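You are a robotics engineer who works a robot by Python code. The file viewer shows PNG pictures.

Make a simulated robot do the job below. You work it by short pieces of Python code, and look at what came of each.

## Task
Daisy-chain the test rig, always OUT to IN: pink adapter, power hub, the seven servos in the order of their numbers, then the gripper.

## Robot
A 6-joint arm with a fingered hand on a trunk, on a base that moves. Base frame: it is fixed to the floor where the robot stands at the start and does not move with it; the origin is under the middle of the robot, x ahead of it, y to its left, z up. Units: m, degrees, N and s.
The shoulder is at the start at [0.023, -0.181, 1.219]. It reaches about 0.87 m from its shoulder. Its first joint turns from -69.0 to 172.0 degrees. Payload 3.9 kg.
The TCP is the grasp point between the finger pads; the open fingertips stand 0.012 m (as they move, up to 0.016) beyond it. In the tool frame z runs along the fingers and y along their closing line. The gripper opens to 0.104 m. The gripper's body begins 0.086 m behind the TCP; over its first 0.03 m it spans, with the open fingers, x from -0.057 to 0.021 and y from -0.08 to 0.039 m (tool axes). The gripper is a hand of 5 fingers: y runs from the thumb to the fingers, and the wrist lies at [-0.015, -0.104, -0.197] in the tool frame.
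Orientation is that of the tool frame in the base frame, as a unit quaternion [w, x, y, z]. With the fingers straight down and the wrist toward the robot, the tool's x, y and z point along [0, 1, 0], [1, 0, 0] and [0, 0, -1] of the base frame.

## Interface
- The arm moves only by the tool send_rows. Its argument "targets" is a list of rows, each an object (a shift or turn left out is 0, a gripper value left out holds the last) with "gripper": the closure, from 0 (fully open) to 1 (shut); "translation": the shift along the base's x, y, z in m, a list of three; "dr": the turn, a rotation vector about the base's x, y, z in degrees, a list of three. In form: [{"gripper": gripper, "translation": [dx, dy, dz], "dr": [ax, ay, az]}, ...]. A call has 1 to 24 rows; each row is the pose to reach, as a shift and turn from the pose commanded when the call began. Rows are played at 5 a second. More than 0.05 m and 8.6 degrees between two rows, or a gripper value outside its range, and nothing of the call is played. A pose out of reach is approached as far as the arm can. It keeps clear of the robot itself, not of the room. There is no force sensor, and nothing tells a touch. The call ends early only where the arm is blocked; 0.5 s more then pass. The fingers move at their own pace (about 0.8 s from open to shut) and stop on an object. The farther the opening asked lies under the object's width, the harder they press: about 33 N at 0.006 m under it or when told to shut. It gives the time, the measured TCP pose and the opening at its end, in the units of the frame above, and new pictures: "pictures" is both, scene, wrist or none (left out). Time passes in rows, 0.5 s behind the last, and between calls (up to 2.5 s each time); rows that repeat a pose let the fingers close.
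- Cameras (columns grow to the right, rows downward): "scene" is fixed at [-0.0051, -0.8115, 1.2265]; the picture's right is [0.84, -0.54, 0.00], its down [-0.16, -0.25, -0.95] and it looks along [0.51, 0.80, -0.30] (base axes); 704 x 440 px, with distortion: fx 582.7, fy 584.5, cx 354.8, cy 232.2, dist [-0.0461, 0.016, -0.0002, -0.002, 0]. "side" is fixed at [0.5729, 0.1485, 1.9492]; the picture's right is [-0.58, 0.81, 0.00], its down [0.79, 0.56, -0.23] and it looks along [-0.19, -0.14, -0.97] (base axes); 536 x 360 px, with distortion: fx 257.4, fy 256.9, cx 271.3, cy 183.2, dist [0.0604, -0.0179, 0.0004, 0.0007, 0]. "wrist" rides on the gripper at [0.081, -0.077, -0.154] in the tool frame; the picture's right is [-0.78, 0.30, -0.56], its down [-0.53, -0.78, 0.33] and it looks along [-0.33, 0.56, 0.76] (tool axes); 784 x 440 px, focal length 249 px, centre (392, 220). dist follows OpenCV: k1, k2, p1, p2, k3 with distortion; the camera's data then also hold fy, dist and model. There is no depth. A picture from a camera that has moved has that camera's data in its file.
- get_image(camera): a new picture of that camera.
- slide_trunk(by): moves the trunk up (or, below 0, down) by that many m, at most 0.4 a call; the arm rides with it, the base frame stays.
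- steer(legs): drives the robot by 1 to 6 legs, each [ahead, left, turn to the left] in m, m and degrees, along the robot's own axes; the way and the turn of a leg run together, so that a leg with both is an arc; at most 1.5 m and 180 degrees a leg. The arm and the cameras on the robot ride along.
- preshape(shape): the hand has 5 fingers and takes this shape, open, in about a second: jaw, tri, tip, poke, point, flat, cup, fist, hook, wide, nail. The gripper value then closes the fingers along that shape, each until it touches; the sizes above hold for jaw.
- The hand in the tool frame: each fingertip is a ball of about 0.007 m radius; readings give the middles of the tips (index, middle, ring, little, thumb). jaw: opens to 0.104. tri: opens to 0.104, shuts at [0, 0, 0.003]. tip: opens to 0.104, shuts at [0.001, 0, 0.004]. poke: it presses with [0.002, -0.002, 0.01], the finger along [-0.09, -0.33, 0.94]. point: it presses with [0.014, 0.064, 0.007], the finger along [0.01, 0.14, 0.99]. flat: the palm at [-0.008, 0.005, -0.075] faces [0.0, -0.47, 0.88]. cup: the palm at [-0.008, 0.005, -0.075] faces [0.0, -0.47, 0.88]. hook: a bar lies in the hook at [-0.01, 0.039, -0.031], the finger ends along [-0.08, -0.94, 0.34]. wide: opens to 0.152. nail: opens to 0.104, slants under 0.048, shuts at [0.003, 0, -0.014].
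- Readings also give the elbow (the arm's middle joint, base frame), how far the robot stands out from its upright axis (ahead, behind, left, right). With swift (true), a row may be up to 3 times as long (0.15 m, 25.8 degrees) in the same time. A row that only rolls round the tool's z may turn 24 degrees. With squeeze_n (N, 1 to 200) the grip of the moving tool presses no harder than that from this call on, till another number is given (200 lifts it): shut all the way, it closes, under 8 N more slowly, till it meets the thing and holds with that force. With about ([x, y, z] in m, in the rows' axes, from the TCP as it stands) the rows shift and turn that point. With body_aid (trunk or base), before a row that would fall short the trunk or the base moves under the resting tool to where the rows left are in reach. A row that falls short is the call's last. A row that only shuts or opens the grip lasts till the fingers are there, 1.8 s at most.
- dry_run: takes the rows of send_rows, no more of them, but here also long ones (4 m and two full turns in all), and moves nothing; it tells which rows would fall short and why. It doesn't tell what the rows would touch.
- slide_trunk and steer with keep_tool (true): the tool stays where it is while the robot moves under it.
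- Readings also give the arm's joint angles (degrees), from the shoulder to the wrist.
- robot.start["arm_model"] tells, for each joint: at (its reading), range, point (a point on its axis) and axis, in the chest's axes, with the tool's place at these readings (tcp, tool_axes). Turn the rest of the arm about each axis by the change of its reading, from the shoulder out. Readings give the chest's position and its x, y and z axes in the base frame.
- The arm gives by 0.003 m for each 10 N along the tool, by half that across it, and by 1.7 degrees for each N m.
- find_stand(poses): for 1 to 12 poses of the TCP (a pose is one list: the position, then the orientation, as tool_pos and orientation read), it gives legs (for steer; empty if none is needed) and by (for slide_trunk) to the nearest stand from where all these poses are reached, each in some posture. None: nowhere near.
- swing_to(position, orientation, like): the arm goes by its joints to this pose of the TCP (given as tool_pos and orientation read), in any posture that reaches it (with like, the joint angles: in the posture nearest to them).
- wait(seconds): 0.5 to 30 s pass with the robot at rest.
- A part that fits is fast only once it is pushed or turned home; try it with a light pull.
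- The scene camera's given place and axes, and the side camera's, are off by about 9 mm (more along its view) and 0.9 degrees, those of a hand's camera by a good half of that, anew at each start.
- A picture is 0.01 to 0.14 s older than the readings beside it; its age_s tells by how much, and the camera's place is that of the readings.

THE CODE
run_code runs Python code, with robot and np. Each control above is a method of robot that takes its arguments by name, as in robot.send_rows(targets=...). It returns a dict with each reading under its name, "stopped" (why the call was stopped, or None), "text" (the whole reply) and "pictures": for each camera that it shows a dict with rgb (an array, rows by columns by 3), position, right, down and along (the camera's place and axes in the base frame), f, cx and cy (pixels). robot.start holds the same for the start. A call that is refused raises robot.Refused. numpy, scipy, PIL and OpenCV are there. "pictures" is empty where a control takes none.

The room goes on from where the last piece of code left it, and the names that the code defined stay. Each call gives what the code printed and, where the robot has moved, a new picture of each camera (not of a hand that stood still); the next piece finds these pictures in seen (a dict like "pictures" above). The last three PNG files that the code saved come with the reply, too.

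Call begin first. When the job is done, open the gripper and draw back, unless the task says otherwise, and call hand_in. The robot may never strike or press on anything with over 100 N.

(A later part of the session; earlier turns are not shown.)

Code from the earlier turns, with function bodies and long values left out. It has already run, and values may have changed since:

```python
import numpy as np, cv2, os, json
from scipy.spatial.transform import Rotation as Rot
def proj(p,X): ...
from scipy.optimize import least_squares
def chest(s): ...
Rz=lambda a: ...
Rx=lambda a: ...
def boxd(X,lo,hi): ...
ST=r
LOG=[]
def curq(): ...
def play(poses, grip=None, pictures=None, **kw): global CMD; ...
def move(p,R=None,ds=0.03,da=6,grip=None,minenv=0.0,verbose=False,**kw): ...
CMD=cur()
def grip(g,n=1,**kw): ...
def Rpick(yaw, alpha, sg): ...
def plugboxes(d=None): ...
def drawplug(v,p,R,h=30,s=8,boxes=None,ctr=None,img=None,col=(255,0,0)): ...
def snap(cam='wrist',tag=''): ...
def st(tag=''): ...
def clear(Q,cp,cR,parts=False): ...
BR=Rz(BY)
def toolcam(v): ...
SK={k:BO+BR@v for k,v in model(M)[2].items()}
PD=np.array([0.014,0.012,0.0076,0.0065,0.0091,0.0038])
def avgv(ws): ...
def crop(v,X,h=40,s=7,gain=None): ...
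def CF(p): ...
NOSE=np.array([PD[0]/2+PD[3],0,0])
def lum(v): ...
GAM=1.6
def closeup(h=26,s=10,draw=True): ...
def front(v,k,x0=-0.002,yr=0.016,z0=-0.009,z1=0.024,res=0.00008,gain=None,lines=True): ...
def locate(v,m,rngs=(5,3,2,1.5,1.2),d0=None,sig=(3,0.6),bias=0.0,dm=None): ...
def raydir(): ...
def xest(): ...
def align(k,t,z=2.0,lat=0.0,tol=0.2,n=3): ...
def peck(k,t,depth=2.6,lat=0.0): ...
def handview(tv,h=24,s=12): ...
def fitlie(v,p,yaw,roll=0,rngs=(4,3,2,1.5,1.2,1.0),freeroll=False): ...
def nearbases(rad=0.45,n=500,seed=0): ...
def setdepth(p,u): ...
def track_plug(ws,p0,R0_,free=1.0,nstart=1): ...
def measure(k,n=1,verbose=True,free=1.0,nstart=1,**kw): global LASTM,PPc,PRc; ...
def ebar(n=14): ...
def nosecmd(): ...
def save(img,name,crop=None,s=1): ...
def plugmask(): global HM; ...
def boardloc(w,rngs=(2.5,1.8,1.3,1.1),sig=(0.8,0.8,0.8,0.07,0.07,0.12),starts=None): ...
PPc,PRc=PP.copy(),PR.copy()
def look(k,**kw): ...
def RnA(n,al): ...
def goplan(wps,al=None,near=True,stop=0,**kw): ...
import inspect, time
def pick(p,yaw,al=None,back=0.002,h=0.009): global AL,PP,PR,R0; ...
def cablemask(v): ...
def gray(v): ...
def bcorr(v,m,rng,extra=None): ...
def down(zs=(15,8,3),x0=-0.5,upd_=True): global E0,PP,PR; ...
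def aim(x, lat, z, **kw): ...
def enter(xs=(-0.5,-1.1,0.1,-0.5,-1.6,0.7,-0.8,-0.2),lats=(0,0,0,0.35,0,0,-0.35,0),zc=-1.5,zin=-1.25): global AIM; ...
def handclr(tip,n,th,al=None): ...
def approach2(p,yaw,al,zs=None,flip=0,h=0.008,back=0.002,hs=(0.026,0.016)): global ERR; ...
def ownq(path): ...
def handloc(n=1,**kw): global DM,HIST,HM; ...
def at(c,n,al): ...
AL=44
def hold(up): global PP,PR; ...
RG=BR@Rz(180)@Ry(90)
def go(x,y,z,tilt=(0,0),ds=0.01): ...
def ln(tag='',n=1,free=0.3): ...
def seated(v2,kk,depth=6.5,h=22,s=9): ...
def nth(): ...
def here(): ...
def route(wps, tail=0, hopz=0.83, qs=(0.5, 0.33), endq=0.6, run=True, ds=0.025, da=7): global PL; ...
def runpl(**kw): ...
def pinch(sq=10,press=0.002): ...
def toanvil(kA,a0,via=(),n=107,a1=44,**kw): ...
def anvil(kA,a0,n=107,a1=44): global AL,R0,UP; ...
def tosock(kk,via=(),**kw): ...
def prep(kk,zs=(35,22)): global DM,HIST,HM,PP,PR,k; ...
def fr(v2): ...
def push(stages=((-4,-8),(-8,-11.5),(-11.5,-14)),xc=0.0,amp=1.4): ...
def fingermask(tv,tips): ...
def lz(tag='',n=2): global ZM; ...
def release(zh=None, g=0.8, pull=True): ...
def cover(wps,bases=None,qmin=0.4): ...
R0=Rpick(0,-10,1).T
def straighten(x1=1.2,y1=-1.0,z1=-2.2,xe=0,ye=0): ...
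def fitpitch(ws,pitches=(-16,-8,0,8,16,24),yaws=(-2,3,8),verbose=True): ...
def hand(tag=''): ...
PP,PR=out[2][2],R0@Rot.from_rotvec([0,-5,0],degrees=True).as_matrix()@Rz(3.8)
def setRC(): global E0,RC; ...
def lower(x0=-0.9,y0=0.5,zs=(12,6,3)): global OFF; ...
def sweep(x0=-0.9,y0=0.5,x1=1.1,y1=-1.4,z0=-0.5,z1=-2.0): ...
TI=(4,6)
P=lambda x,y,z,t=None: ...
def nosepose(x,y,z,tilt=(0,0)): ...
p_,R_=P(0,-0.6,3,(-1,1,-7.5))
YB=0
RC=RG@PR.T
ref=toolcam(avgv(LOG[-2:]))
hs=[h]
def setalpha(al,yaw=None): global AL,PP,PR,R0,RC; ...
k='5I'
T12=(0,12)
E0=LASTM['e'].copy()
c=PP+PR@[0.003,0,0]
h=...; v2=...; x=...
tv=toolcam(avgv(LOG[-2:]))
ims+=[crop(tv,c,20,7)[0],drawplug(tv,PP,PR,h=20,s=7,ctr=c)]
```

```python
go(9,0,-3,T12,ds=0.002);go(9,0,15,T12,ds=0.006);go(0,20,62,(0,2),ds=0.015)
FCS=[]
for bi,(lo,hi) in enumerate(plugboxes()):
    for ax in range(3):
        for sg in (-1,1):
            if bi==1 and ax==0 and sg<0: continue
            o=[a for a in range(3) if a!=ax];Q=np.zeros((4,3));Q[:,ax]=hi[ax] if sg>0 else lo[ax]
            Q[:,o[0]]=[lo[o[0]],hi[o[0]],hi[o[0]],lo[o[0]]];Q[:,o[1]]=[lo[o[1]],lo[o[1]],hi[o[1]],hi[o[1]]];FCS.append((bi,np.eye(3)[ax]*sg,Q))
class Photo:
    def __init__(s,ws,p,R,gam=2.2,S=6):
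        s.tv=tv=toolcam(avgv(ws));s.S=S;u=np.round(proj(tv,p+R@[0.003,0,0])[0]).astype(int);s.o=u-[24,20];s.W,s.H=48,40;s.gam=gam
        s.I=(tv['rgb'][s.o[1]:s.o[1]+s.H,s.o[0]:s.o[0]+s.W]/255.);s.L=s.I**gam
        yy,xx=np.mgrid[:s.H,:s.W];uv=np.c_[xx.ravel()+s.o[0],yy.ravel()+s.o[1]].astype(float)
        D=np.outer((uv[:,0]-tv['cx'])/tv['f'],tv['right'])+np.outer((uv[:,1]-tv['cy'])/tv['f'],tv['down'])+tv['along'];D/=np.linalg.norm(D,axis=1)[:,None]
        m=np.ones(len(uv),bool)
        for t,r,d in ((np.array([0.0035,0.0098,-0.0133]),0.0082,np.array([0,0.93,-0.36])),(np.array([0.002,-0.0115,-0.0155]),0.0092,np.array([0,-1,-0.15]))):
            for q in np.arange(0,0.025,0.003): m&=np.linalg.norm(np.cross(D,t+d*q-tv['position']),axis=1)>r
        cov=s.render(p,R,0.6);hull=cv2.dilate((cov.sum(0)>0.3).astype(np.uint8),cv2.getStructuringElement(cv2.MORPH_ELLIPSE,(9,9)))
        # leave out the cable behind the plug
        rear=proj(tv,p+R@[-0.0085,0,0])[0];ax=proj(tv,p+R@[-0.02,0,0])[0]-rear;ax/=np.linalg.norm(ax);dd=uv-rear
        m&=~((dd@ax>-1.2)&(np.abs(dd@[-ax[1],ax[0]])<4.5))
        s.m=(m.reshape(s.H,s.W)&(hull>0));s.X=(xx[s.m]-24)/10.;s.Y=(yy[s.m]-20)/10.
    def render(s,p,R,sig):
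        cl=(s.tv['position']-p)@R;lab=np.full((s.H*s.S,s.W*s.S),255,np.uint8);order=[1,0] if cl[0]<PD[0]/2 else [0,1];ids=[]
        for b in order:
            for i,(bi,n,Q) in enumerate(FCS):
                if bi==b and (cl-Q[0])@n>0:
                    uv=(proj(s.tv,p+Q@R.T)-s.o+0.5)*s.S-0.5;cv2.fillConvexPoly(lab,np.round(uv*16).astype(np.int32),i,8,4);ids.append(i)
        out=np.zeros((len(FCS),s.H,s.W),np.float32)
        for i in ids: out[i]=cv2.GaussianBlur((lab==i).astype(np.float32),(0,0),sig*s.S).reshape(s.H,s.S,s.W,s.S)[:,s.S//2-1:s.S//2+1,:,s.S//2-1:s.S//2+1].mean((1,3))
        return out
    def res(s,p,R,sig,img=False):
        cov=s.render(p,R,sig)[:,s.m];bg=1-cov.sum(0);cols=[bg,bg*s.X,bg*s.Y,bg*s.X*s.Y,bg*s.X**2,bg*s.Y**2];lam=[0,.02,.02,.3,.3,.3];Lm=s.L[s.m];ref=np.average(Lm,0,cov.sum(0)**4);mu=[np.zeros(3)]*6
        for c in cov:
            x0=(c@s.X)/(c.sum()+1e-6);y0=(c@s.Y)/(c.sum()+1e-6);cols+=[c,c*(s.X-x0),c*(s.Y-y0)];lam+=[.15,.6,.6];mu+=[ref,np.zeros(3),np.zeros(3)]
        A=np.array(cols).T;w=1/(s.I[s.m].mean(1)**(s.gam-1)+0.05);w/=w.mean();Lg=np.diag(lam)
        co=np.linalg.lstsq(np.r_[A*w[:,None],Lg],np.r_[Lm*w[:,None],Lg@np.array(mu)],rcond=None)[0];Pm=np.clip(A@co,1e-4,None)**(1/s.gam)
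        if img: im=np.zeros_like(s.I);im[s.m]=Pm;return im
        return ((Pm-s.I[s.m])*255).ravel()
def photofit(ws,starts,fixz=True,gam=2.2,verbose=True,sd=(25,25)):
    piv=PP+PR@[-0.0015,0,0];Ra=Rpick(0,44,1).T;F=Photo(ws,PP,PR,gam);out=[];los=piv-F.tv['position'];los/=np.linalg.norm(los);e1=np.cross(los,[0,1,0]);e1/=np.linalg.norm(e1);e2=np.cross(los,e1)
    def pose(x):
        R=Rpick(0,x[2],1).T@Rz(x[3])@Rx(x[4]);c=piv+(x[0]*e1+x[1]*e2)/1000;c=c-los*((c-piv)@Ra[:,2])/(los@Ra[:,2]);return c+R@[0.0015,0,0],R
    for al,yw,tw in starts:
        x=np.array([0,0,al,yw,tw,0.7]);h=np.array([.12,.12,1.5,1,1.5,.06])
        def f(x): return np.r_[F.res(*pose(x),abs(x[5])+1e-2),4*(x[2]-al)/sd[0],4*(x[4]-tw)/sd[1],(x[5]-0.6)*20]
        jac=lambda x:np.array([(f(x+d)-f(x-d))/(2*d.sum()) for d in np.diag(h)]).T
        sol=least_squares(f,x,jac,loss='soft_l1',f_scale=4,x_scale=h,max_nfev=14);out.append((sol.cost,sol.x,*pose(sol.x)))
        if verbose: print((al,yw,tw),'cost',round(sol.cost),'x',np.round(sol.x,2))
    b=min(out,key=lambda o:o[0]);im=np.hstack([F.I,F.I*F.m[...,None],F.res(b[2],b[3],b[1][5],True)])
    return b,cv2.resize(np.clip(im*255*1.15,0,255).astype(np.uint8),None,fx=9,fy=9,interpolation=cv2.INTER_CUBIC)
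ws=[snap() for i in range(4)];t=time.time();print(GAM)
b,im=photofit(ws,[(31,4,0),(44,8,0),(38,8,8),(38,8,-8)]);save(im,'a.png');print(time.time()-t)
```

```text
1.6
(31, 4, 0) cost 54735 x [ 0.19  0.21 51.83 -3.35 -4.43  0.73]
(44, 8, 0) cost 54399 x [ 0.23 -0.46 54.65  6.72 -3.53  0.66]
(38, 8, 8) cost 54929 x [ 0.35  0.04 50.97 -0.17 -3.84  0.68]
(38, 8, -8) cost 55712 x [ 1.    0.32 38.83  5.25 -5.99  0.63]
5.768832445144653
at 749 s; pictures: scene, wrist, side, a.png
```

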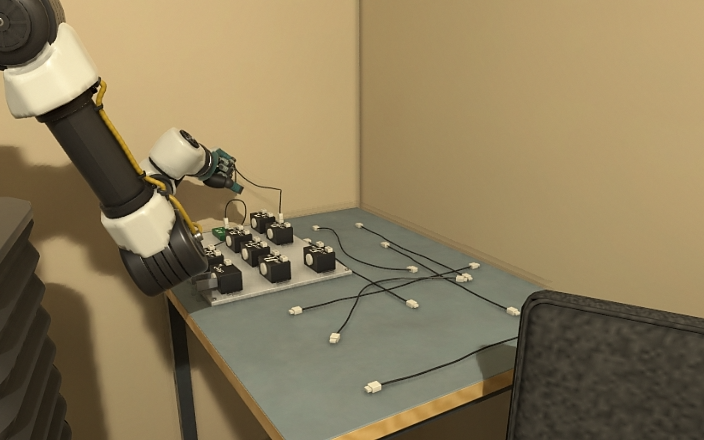

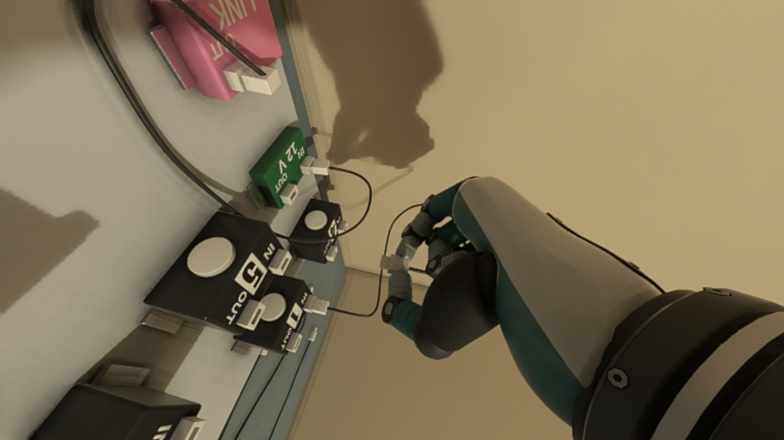

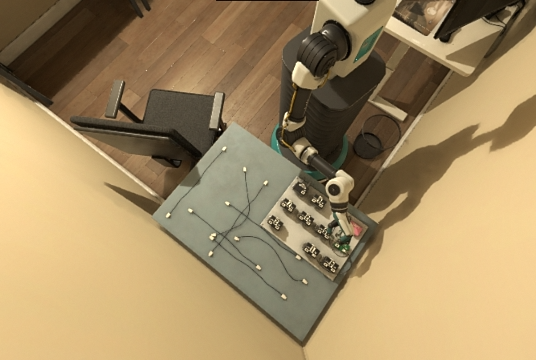

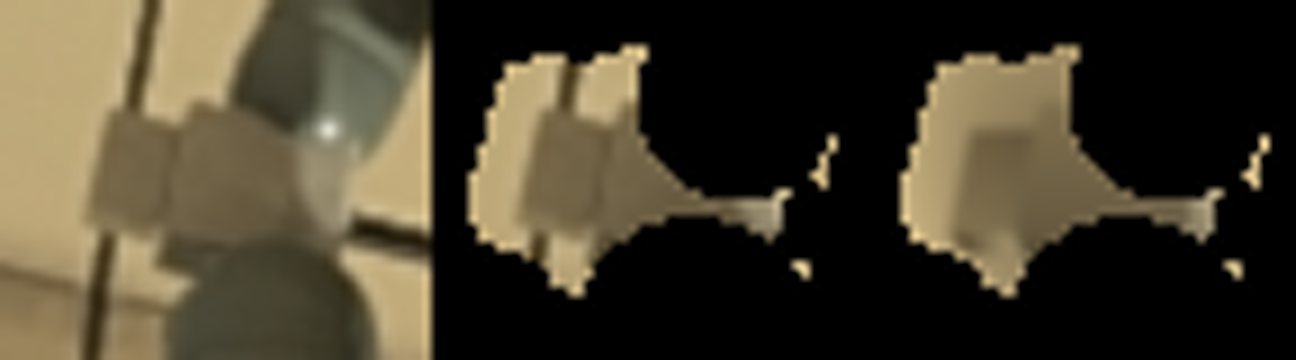

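```python
_init=Photo.__init__
def init2(s,ws,p,R,gam=2.2,S=6):
    s.tv=tv=toolcam(avgv(ws));s.S=S;u=np.round(proj(tv,p+R@[0.003,0,0])[0]).astype(int);s.o=u-[24,20];s.W,s.H=48,40;s.gam=gam
    s.I=(tv['rgb'][s.o[1]:s.o[1]+s.H,s.o[0]:s.o[0]+s.W]/255.);s.L=s.I**gam
    yy,xx=np.mgrid[:s.H,:s.W];uv=np.c_[xx.ravel()+s.o[0],yy.ravel()+s.o[1]].astype(float)
    m=np.ones(len(uv),bool)
    for (cu,cv_,r,du,dv) in FPX:
        for q in np.arange(0,25,2): m&=np.hypot(uv[:,0]-cu-du*q,uv[:,1]-cv_-dv*q)>r
    cov=s.render(p,R,0.6).sum(0);K=lambda n:cv2.getStructuringElement(cv2.MORPH_ELLIPSE,(n,n));hull=cv2.dilate((cov>0.3).astype(np.uint8),K(9))
    g=s.I.mean(2).astype(np.float32);cl=cv2.morphologyEx(g,cv2.MORPH_CLOSE,K(7));dark=((cl-g)>0.3*cl)&(cov<0.5);dark=cv2.dilate(dark.astype(np.uint8),K(5))>0
    s.m=m.reshape(s.H,s.W)&(hull>0)&~dark;s.X=(xx[s.m]-24)/10.;s.Y=(yy[s.m]-20)/10.
Photo.__init__=init2
F=Photo.__new__(Photo);FPX=[(407.3,253.0,9.8,0.45,-0.89),(399,283,12.8,0,1)];init2(F,ws,PP,PR);print(F.o)
b,im=photofit(ws,[(31,4,0),(44,8,0),(25,4,8),(38,4,-8)],gam=2.2);save(im,'a.png')
```

```text
[370 243]
(31, 4, 0) cost 42947 x [ 0.   -0.55 52.77  2.91  6.09  0.61]
(44, 8, 0) cost 43013 x [ 0.04 -0.36 52.92  1.62  4.83  0.62]
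(25, 4, 8) cost 46826 x [ 0.47  0.63 25.64  6.85 26.32  0.54]
(38, 4, -8) cost 42896 x [ 0.04 -0.47 52.67  2.37  4.96  0.61]
at 749 s; pictures: a.png
```

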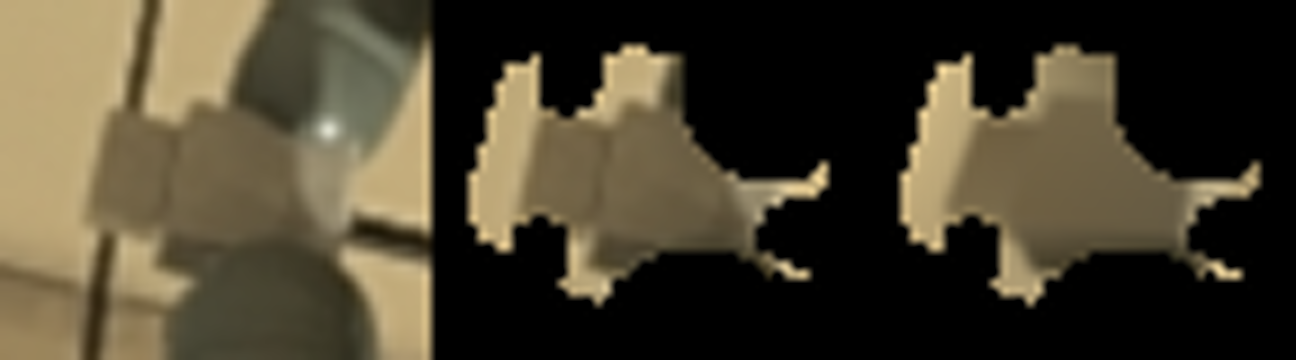

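```python
def pecks(xs=(-0.3,-0.3,-1.0,0.4,-1.0,0.4,-1.7,1.1,-0.3,-1.7,1.1),zin=-0.95,zc=-2.0,drag=True):
    global OFF,AIM,TRY
    P=lambda x,y,z:nosepose(x+OFF[0],y+OFF[1],z+OFF[2],TI);ims=[];x,y=None,None
    for xt in xs:
        tn=LASTM['tn'];pre=[] if x is None else [P(x,y,2.5)]*2
        x,y=xt,xt*tn+0.15
        play(pre+[P(x,y,z) for z in (3,2,0.8,-0.6,zc)]);z,lag=lz('peck %.1f'%xt,1);r=LASTM['r'].copy();lat=LASTM['lat'];ims.append(closeup(16,6,False));TRY.append((r[0],lat,z))
        if z<zin:
            z,lag=lz('  again',2)
            if z<zin: AIM=np.array([x,y,zc])+OFF;return True,ims
        if drag and abs(lat)<1.0:
            x2=x+0.8;y2=y+0.8*tn-np.clip(1.8*lat+0.2,-1.3,1.3)
            play([P(x+(x2-x)*s,y+(y2-y)*s,zc) for s in (0.35,0.7,1)]);z,lag=lz('  drag',1);x,y=x2,y2
            if z<zin:
                z,lag=lz('  again',2)
                if z<zin: AIM=np.array([x,y,zc])+OFF;ims.append(closeup(16,6,False));return True,ims
        ex=np.clip(xt-r[0],-1.5,1.5);OFF=OFF+0.45*np.array([ex,np.clip(0.15-lat,-1.5,1.5)+ex*tn,0])
        if ST['grip_width']<0.0045: print('grip poor');break
    play([P(x,y,2.5)]*2);return False,ims
def tile(ims,n=6):
    ims=list(ims)+[ims[0]*0]*(-len(ims)%n if len(ims)>n else 0);return np.vstack([np.hstack(ims[i:i+n]) for i in range(0,len(ims),n)])
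k='HO';HIST=[];TI=(3,9);TRY=[]
go(0,0,45,TI,ds=0.012);r,a=measure(k,2,free=0.7,nstart=3,rngs=(4,3,2,1.5,1.2),sig=(2,2,1.5,.07,.07,.3));DM=LASTM['d'].copy()
for z in (25,12,5):
    setRC();go(-0.3,0,z,TI);r,a=measure(k,2,free=0.7,nstart=2)
    if z==25: PP,PR=PPc,PRc;plugmask()
setRC();OFF=np.zeros(3)
ok,ims=pecks(xs=(-0.3,-0.3,-1.0,0.4,-1.0,0.4));print(ok);save(tile(ims),'a.png');save(np.hstack([closeup(22,8),closeup(22,8,False)]),'b.png')
```

```text
rel [ 0.45 -1.69 45.87] lat -1.92 ang [3.1 9.2 0.1] | e [-0.58 -1.08  0.36] d [ 0.8 -1.1 -0. ] 63 0.33 | plug 25 [-0.47 -1.   -0.28] 0.5 w 0.0062
rel [ 0.93 -1.37 25.94] lat -1.84 ang [2.  9.1 0.4] | e [ 0.6  -1.34  0.88] d [-0.4 -1.1  0.6] 28 0.47 | plug 17 [-0.42 -0.71 -0.25] 1.5 w 0.0062
rel [-0.21  0.38 10.82] lat 0.48 ang [3.1 9.2 0.3] | e [ 0.14 -0.66 -0.56] d [ 0.4 -0.8 -0.4] 26 0.42 | plug 19 [ 0.02 -0.1   0.01] 0.2 w 0.0062
rel [0.   0.03 5.01] lat 0.03 ang [3.2 9.1 0.3] | e [ 0.38 -0.68  0.25] d [ 0.4 -0.9 -0.1] 17 0.42 | plug 16 [ 0.   -0.27  0.  ] 0.0 w 0.0062
peck -0.3 aim [-0.3  0.  -2. ] at [ 0.58  0.41 -0.4 ] lat 0.13 lag [0.7 0.5 0.3] plug [-1.1 -0.1 -0.7] w 0.0062
  drag aim [ 0.5 -0.  -2. ] at [ 0.12  0.24 -0.35] lat 0.18 lag [-0.6 -0.1  0.3] plug [-1.1  0.4 -0.7] w 0.0062
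peck -0.3 aim [-0.7 -0.2 -2. ] at [-1.37  0.26 -0.38] lat 0.92 lag [-0.8  0.6  1.1] plug [-0.5 -0.  -0.3] w 0.0053
  drag aim [ 0.1 -1.1 -2. ] at [-0.48  0.12  0.12] lat 0.35 lag [-0.7  0.6  0.8] plug [-1.   0.7 -0.6] w 0.0058
peck -1.0 aim [-0.9 -0.6 -2. ] at [-1.18  0.13  0.21] lat 0.71 lag [-0.4  0.4  1.3] plug [-0.7  0.5 -0.4] w 0.0061
  drag aim [-0.1 -1.5 -2. ] at [-0.95 -0.04  0.12] lat 0.43 lag [-1.   0.7  0.8] plug [-1.   0.8 -0.6] w 0.006
peck 0.4 aim [ 0.6 -0.2 -2. ] at [ 1.04 -0.21 -0.37] lat -0.72 lag [0.3 0.  0.5] plug [-0.9  0.  -0.6] w 0.0061
  drag aim [ 1.4  1.3 -2. ] at [ 1.74  0.28 -0.91] lat -0.58 lag [ 0.2 -0.8 -0.2] plug [-1.1 -0.  -0.6] w 0.0057
peck -1.0 aim [-1.1 -0.6 -2. ] at [-0.71  0.04 -0.29] lat 0.39 lag [0.2 0.8 0.6] plug [-1.  -0.  -0.6] w 0.0057
  drag aim [-0.3 -1.1 -2. ] at [-0.91 -0.34 -0.14] lat 0.10 lag [-0.8  1.   0.6] plug [-1.1 -0.1 -0.7] w 0.0057
peck 0.4 aim [ 0.1 -0.1 -2. ] at [ 1.46 -0.04 -0.31] lat -0.76 lag [1.2 0.2 0.6] plug [-0.9 -0.  -0.6] w 0.0056
  drag aim [ 0.9  1.5 -2. ] at [ 1.8   0.29 -0.64] lat -0.60 lag [ 0.7 -0.9  0.1] plug [-1.1 -0.  -0.6] w 0.0056
False
at 770 s; pictures: scene, wrist, side, a.png, b.png
```

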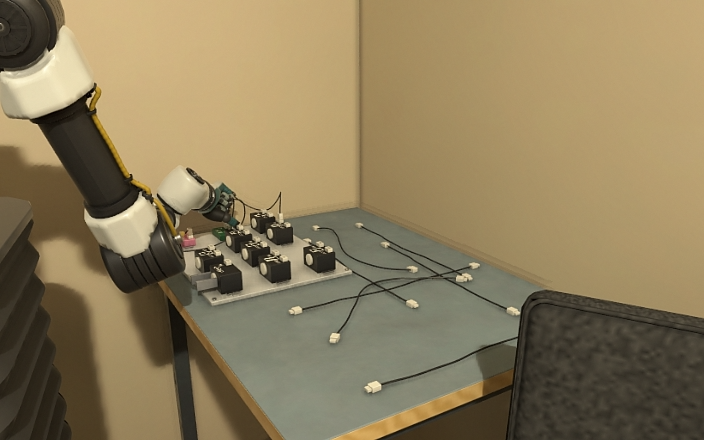

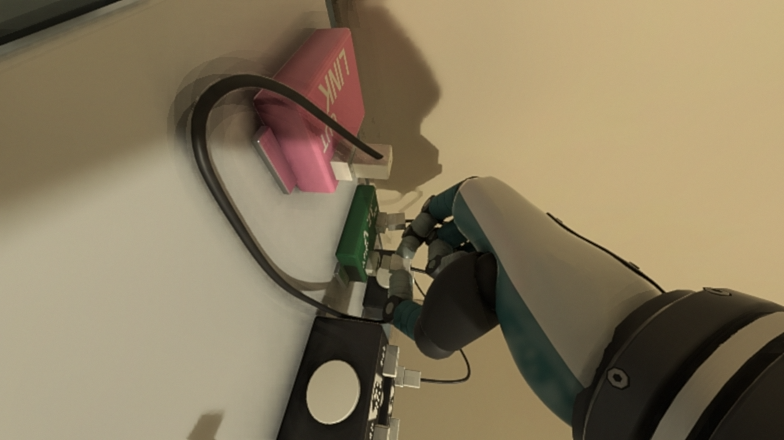

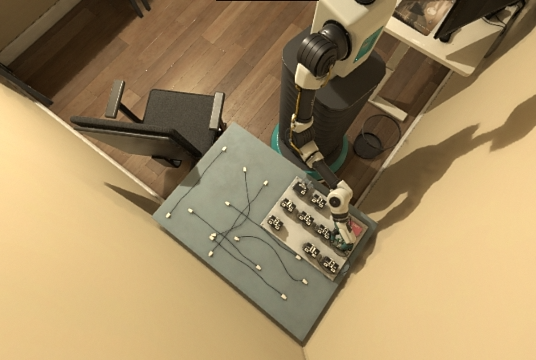

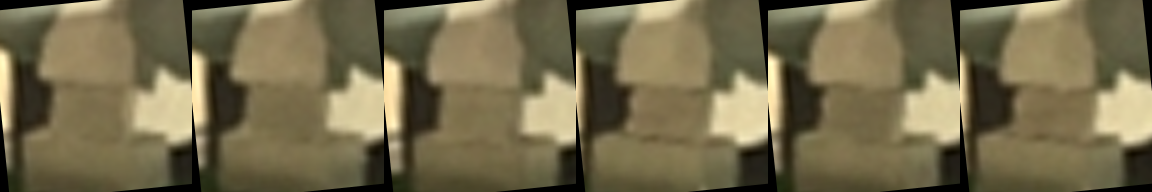

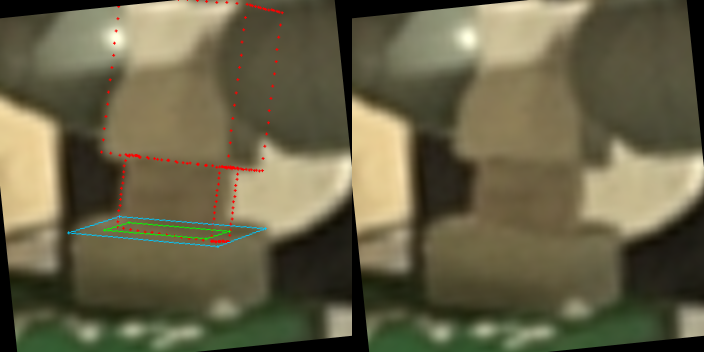

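```python
PP=PP+np.array([-0.9,0,-0.55])/1000;plugmask();print(OFF)
P=lambda x,y,z,t=None:nosepose(x+OFF[0],y+OFF[1],z+OFF[2],TI if t is None else t)
ims=[]
for x,y in ((0.7,0.0),(1.0,-0.3),(0.4,-0.3),(1.3,0.0)):
    play([P(x,y,z) for z in (3,3,2,0.8,-0.6,-2.0)]);z,lag=lz('peck',1);ims.append(closeup(16,8,False))
    if z<-1.1: break
    play([P(x+0.8*s,y+0.6*s,-2.0) for s in (0.35,0.7,1)]);z,lag=lz('  drag',1);ims.append(closeup(16,8,False));x+=0.8;y+=0.6
    if z<-1.1: break
save(tile(ims,4),'a.png');save(np.hstack([closeup(22,8),closeup(22,8,False)]),'b.png')
```

```text
[-0.7283 -0.2501  0.    ]
peck aim [-0.  -0.3 -2. ] at [ 0.43 -0.05 -0.37] lat -0.26 lag [0.5 0.3 1.6] plug [ 0. -0.  0.] w 0.0051
  drag aim [ 0.8  0.3 -2. ] at [ 0.57  0.06 -0.71] lat -0.22 lag [-0.2 -0.2  1.1] plug [-0.2 -0.1 -0.1] w 0.0051
peck aim [ 0.3 -0.6 -2. ] at [ 0.07 -0.51 -0.87] lat -0.54 lag [-0.2  0.4  1. ] plug [-0.1 -0.2 -0.1] w 0.005
  drag aim [ 1.1  0.  -2. ] at [ 0.68 -0.28 -1.01] lat -0.62 lag [-0.4  0.1  0.8] plug [-0.2 -0.2 -0.1] w 0.005
peck aim [-0.3 -0.6 -2. ] at [ 0.41 -0.56 -0.37] lat -0.76 lag [0.7 0.3 1.5] plug [-0.1 -0.2 -0.1] w 0.0047
  drag aim [ 0.5  0.  -2. ] at [ 0.38 -0.52 -0.57] lat -0.71 lag [-0.1 -0.1  1.3] plug [-0.2 -0.3 -0.1] w 0.0047
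peck aim [ 0.6 -0.3 -2. ] at [ 0.83  0.3  -0.46] lat -0.11 lag [0.3 0.7 1.4] plug [-0.1 -0.1 -0.1] w 0.0047
  drag aim [ 1.4  0.3 -2. ] at [ 0.97  0.36 -0.81] lat -0.12 lag [-0.4  0.1  1. ] plug [-0.2 -0.1 -0.1] w 0.0047
at 779 s; pictures: scene, wrist, side, a.png, b.png
```

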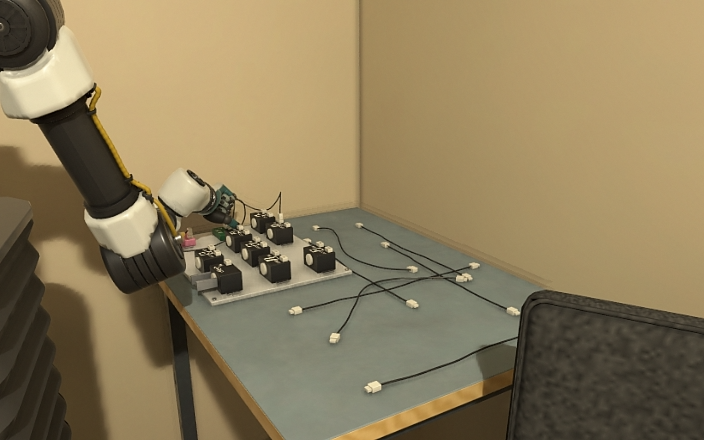

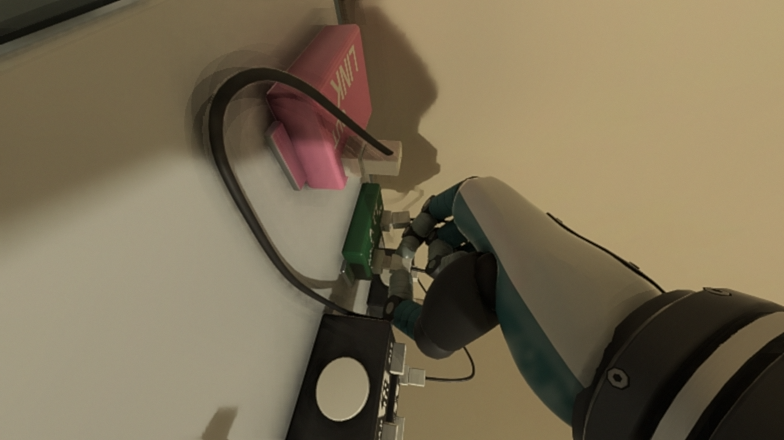

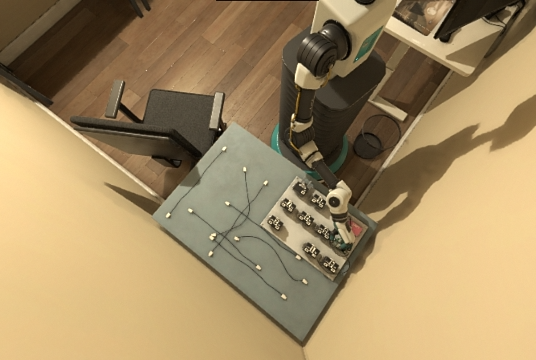

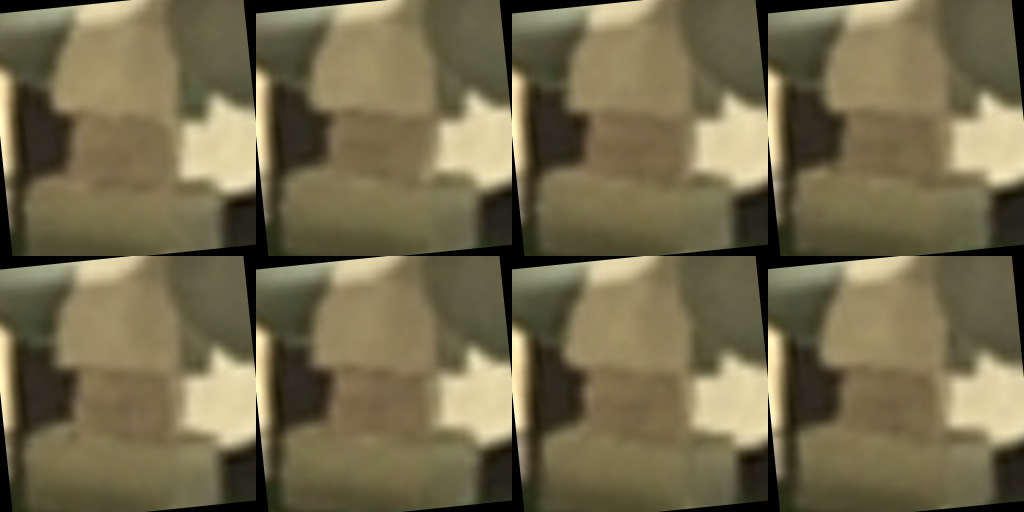

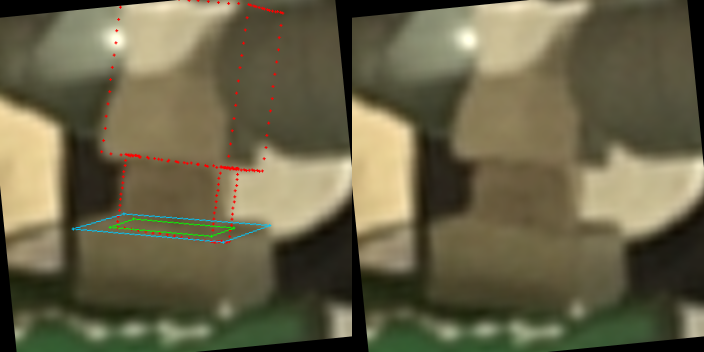

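```python
play([P(1.8,0.3,3)]*2,1.0,squeeze_n=14);st();ims=[]
for x,y in ((2.0,0.3),(2.6,0.5),(1.7,0.2)):
    play([P(x,y,z) for z in (3,3,2,0.8,-0.6,-2.2)]);z,lag=lz('peck',1);ims.append(closeup(16,8,False))
    if z<-1.2: break
    dy=0.4-np.clip(1.5*(LASTM['lat']+0.6),-1,1)
    play([P(x+0.8*s,y+dy*s,-2.2) for s in (0.35,0.7,1)]);z,lag=lz('  drag',1);ims.append(closeup(16,8,False));x+=0.8;y+=dy
    if z<-1.2 or ST['grip_width']<0.004: break
save(tile(ims,4),'a.png');save(np.hstack([closeup(22,8),closeup(22,8,False)]),'b.png');st()
```

```text
dp [-0.9  0.2  0.1] w 0.0056 [0.0036, 0.0108, -0.0132] [0.0019, -0.0121, -0.015]
peck aim [ 1.3  0.  -2.2] at [ 0.74  0.59 -0.86] lat 0.23 lag [-0.5  0.3  1.3] plug [0.  0.2 0. ] w 0.0063
  drag aim [ 2.1 -0.6 -2.2] at [ 0.57  0.36 -0.87] lat 0.08 lag [-1.5  0.8  1.2] plug [-0.1  0.  -0.1] w 0.0062
peck aim [ 1.9  0.2 -2.2] at [ 1.41  1.05 -0.55] lat 0.36 lag [-0.5  0.5  1.3] plug [-0.2  0.3 -0.1] w 0.0065
  drag aim [ 2.7 -0.4 -2.2] at [ 2.37  0.75 -0.91] lat -0.43 lag [-0.3  0.6  0.8] plug [-0.4  0.  -0.2] w 0.0066
peck aim [ 1.  -0.1 -2.2] at [ 1.46  0.1  -0.53] lat -0.62 lag [0.5 0.1 1.3] plug [-0.3 -0.1 -0.2] w 0.0063
  drag aim [ 1.8  0.4 -2.2] at [ 1.47  0.35 -0.92] lat -0.37 lag [-0.4 -0.3  0.6] plug [-0.5  0.1 -0.3] w 0.0063
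 dp [-0.7 -0.6  1.4] w 0.0063 [0.0029, 0.0102, -0.0131] [0.0013, -0.011, -0.0145]
at 787 s; pictures: scene, wrist, side, a.png, b.png
```

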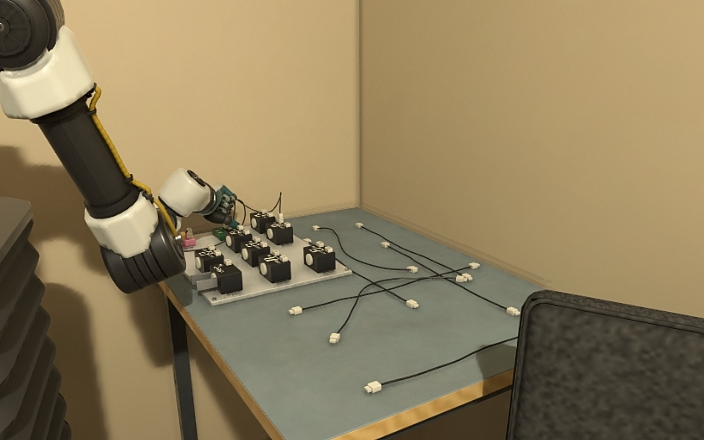

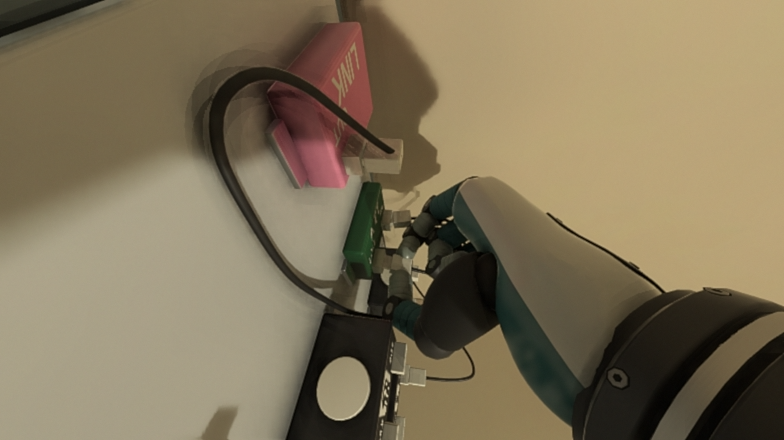

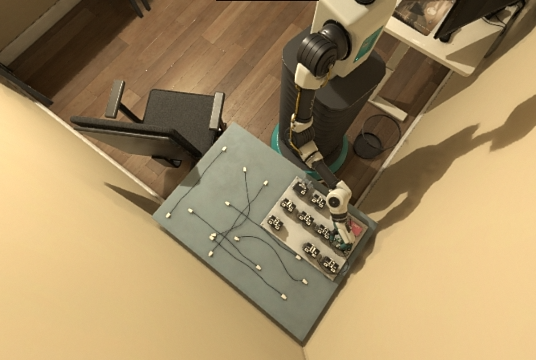

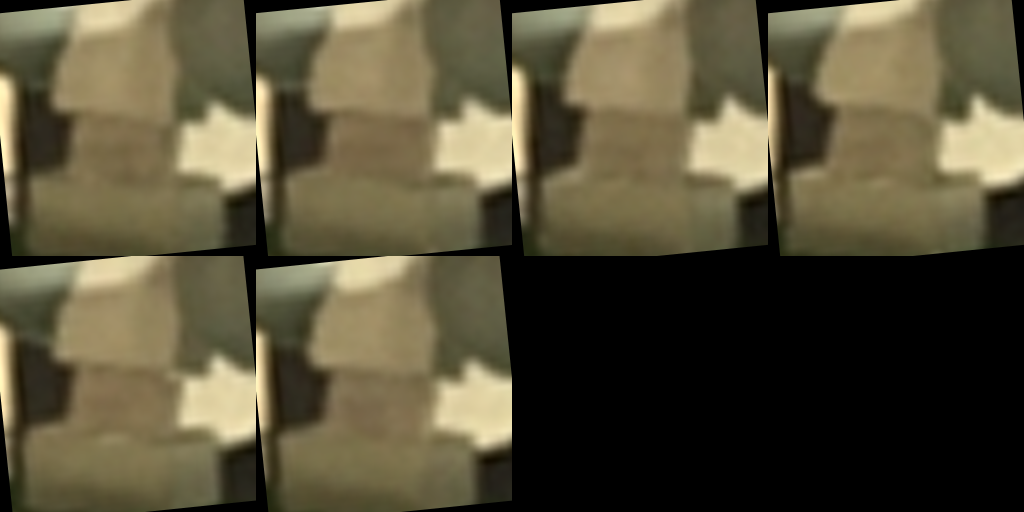

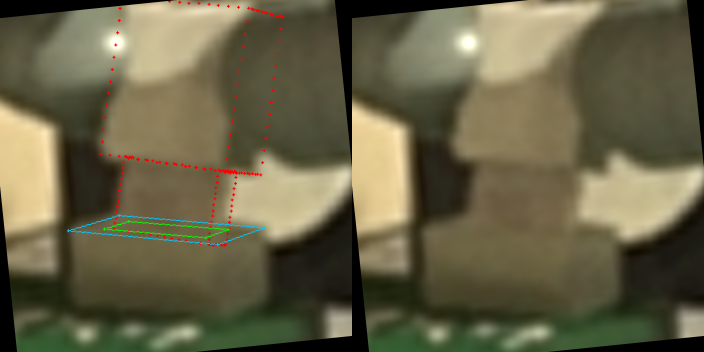

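```python
ims=[];ims2=[];T0=np.array([3,9,0.])
for x,y,t in ((1.9,0.2,(7,6,0)),(1.9,0.2,(7,6,-4.5)),(1.9,0.2,(5,3,-4.5))):
    t=np.array(t,float)
    play([P(x,y,2.5,T0)]*2+[P(x,y,2.5,T0+(t-T0)*s) for s in (0.5,1)]+[P(x,y,z,t) for z in (2,0.8,-0.6,-2.6)]);T0=t
    z,lag=lz(str(t),2);ims.append(closeup(16,10,False));ims2.append(crop(LASTM['v'],SK[k]+[0,0.025,0.014],16,10)[0])
    if z<-1.4: break
save(np.vstack([np.hstack(ims),np.hstack(ims2)]),'a.png');st()
```

```text
[7. 6. 0.] aim [ 1.2 -0.1 -2.6] at [0.89 0.8  0.26] lat 0.37 lag [-0.3  0.8  2.3] plug [-0.4 -0.1 -0.3] w 0.0063
[ 7.   6.  -4.5] aim [ 1.2 -0.1 -2.6] at [ 1.73  1.78 -0.85] lat 1.10 lag [0.5 1.1 1.3] plug [-0.3  0.5 -0.2] w 0.0065
[ 5.   3.  -4.5] aim [ 1.2 -0.1 -2.6] at [ 0.4   0.61 -0.9 ] lat 0.46 lag [-0.8  0.2  1.1] plug [-0.4  0.4 -0.2] w 0.0069
 dp [0.6 0.9 2.2] w 0.0069 [0.0029, 0.0096, -0.0129] [0.002, -0.0111, -0.0151]
at 794 s; pictures: scene, wrist, side, a.png
```

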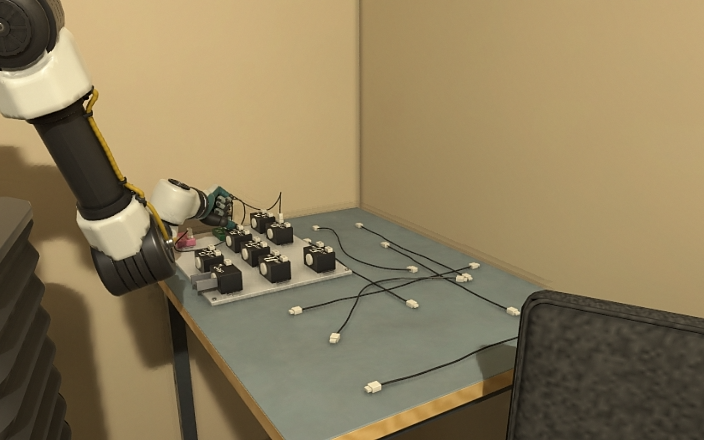

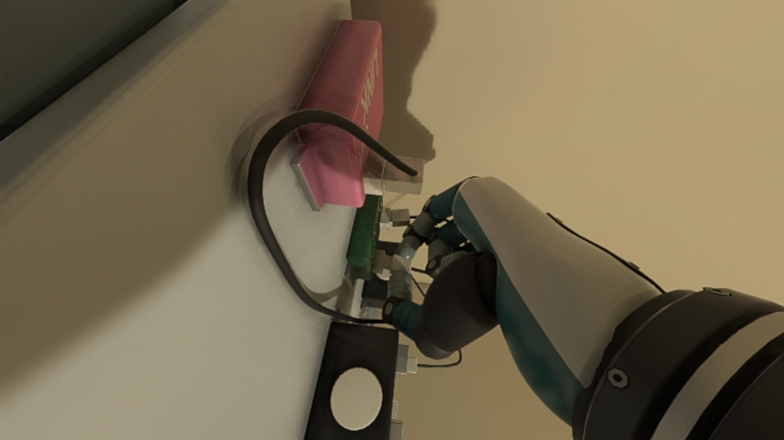

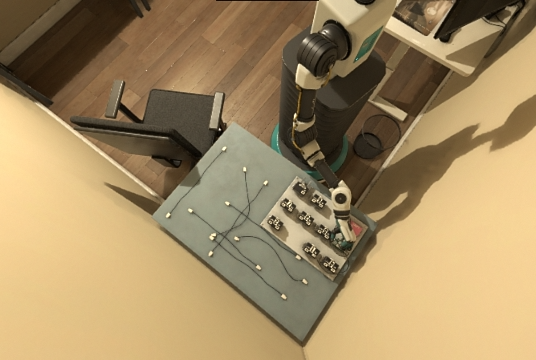

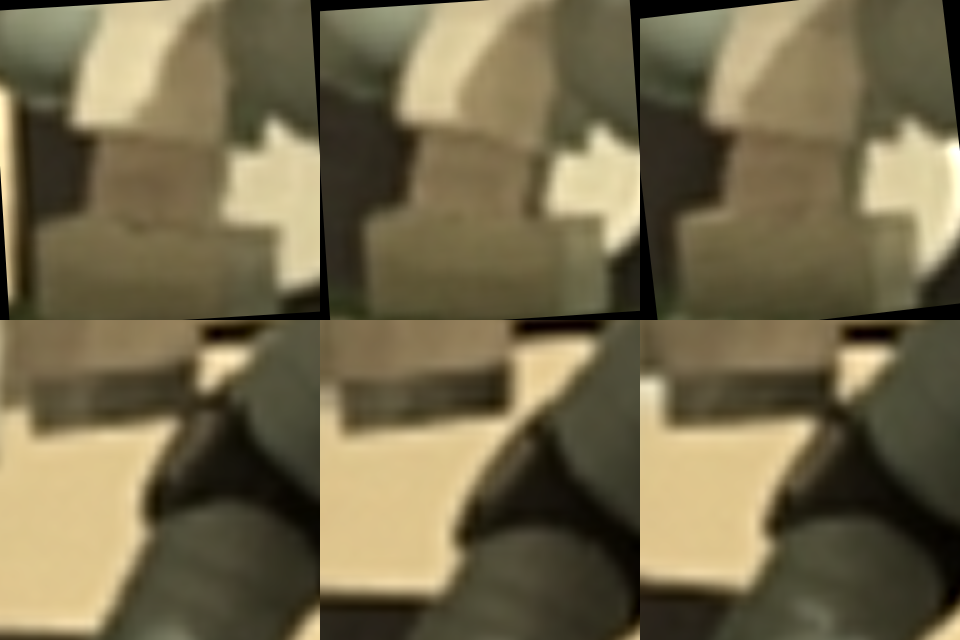

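```python
def push(z0,z1,c,t,amp=1.0,t1=None,n=10):
    t=np.array(t,float);t1=t if t1 is None else np.array(t1,float)
    play([P(c[0]+amp*np.sin(4*np.pi*s),c[1]+0.5*amp*np.sin(2*np.pi*s),z0+(z1-z0)*s,t+(t1-t)*s) for s in np.linspace(0,1,n+1)[1:]]);h,v2=hand('push %.1f'%z1);return fr(v2)
grip(1.0,3,squeeze_n=20)
ims=[push(-2.6,-3.6,(1.7,0),(5,3,-4.5),0.3,(1,2,-4.5),6),push(-3.6,-6,(1.7,0),(1,2,-4.5)),push(-6,-8.5,(1.7,0),(1,2,-4.5))];save(np.hstack(ims),'a.png',None,1.5)
```

```text
push -3.6 lag [-0.5  0.4  2.1] hand [ 0.41  0.19 -1.46] (8, 10) [0.62 0.41 0.33] 0.0059
push -6.0 lag [-0.4  0.9  4.4] hand [ 0.52  0.72 -1.61] (8, 9) [0.73 0.48 0.33] 0.0058
push -8.5 lag [0.  0.9 6.3] hand [ 0.98  0.76 -2.15] (7, 9) [1.14 0.7  0.37] 0.0058
at 801 s; pictures: scene, wrist, side, a.png
```

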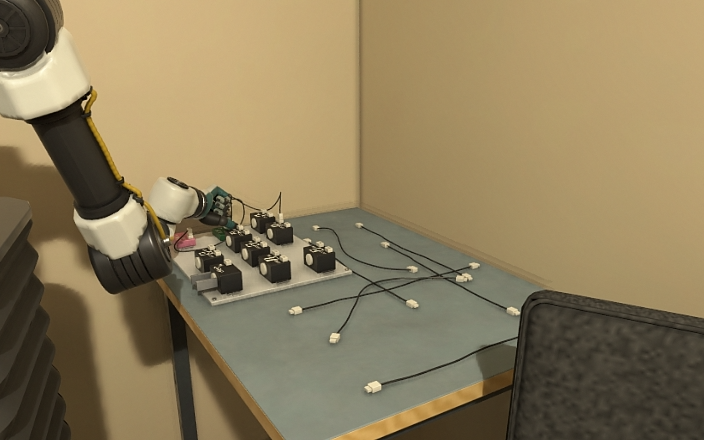

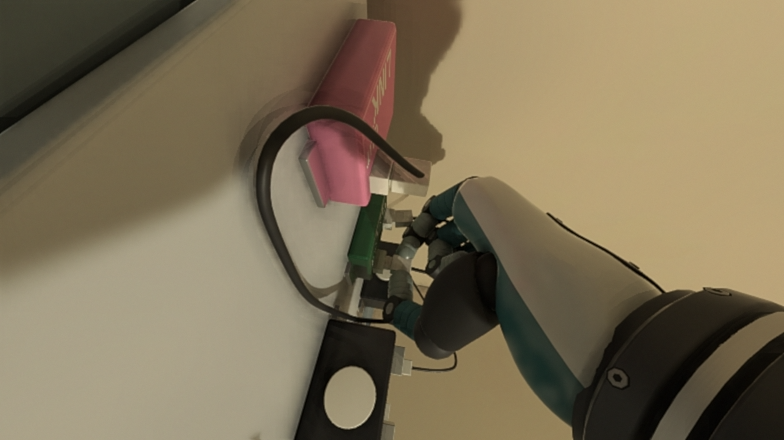

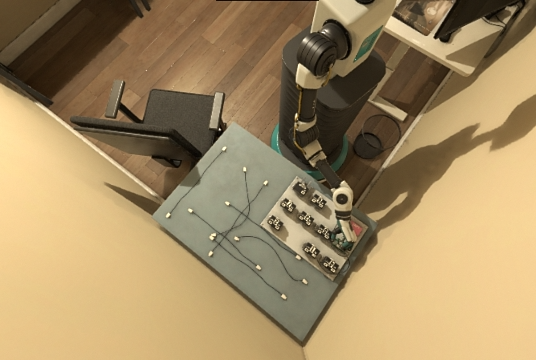

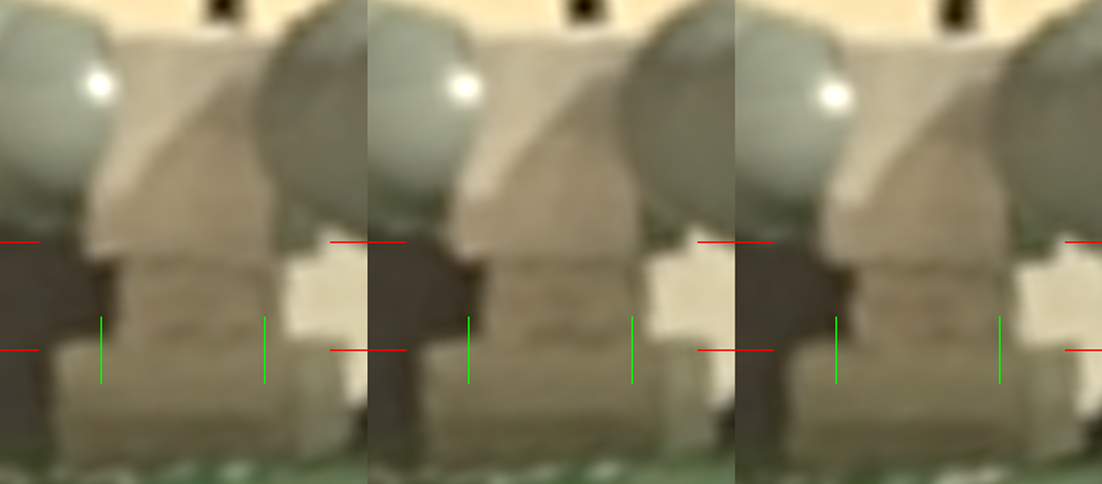

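```python
play([P(1.7,0,z,(1,2,-4.5)) for z in (-6,-4,-2.6)]);h,v2=hand()
env,slf=clear(curq()[None],*chest(ST),True);print(np.round(env[0]*1000),here())
TH=np.array([[0.002,-0.012,-0.0155,0.0082],[0.001,-0.033,-0.019,0.0085],[0,-0.038,-0.034,0.0085],[-0.001,-0.043,-0.048,0.0115],[-0.002,-0.042,-0.065,0.016],[-0.003,-0.04,-0.085,0.018]])
p_,R_=CMD;X=p_+TH[:,:3]@R_.T;print(np.round(X,3),np.round((boxd(X,np.array([0.394,0.274,0.8]),np.array([0.433,0.3327,0.844]))-TH[:,3])*1000,1))
s=snap('scene');v=snap('side')
save(np.hstack([crop(CF(v),SK[k]+[-0.03,-0.04,0.02],30,11)[0],crop(CF(s),SK[k]+[-0.03,-0.04,0.02],30,11)[0]]),'a.png');save(crop(v2,SK[k]+[-0.01,-0.04,0.015],60,7)[0],'b.png')
```

```text
lag [0.4 0.9 0.8] hand [ 1.32  0.74 -1.7 ] (8, 9) [0.76 0.49 0.31] 0.0058
[ 90. 100. 176.  96.  48.  38.  48.  40.  35.  45.  13.  51.  51.  27.  17.  22.  45.   3.] [np.float64(0.42661164135854096), np.float64(0.3792865708074806), np.float64(0.8400912951028822), np.float64(173.98148302351356), np.float64(57.05124280695488)]
[[0.425 0.368 0.84 ]
 [0.42  0.347 0.841]
 [0.408 0.343 0.849]
 [0.396 0.338 0.857]
 [0.382 0.34  0.867]
 [0.366 0.342 0.879]] [27.4  6.3  3.   2.8 11.  27.8]
at 801 s; pictures: scene, wrist, side, a.png, b.png
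```

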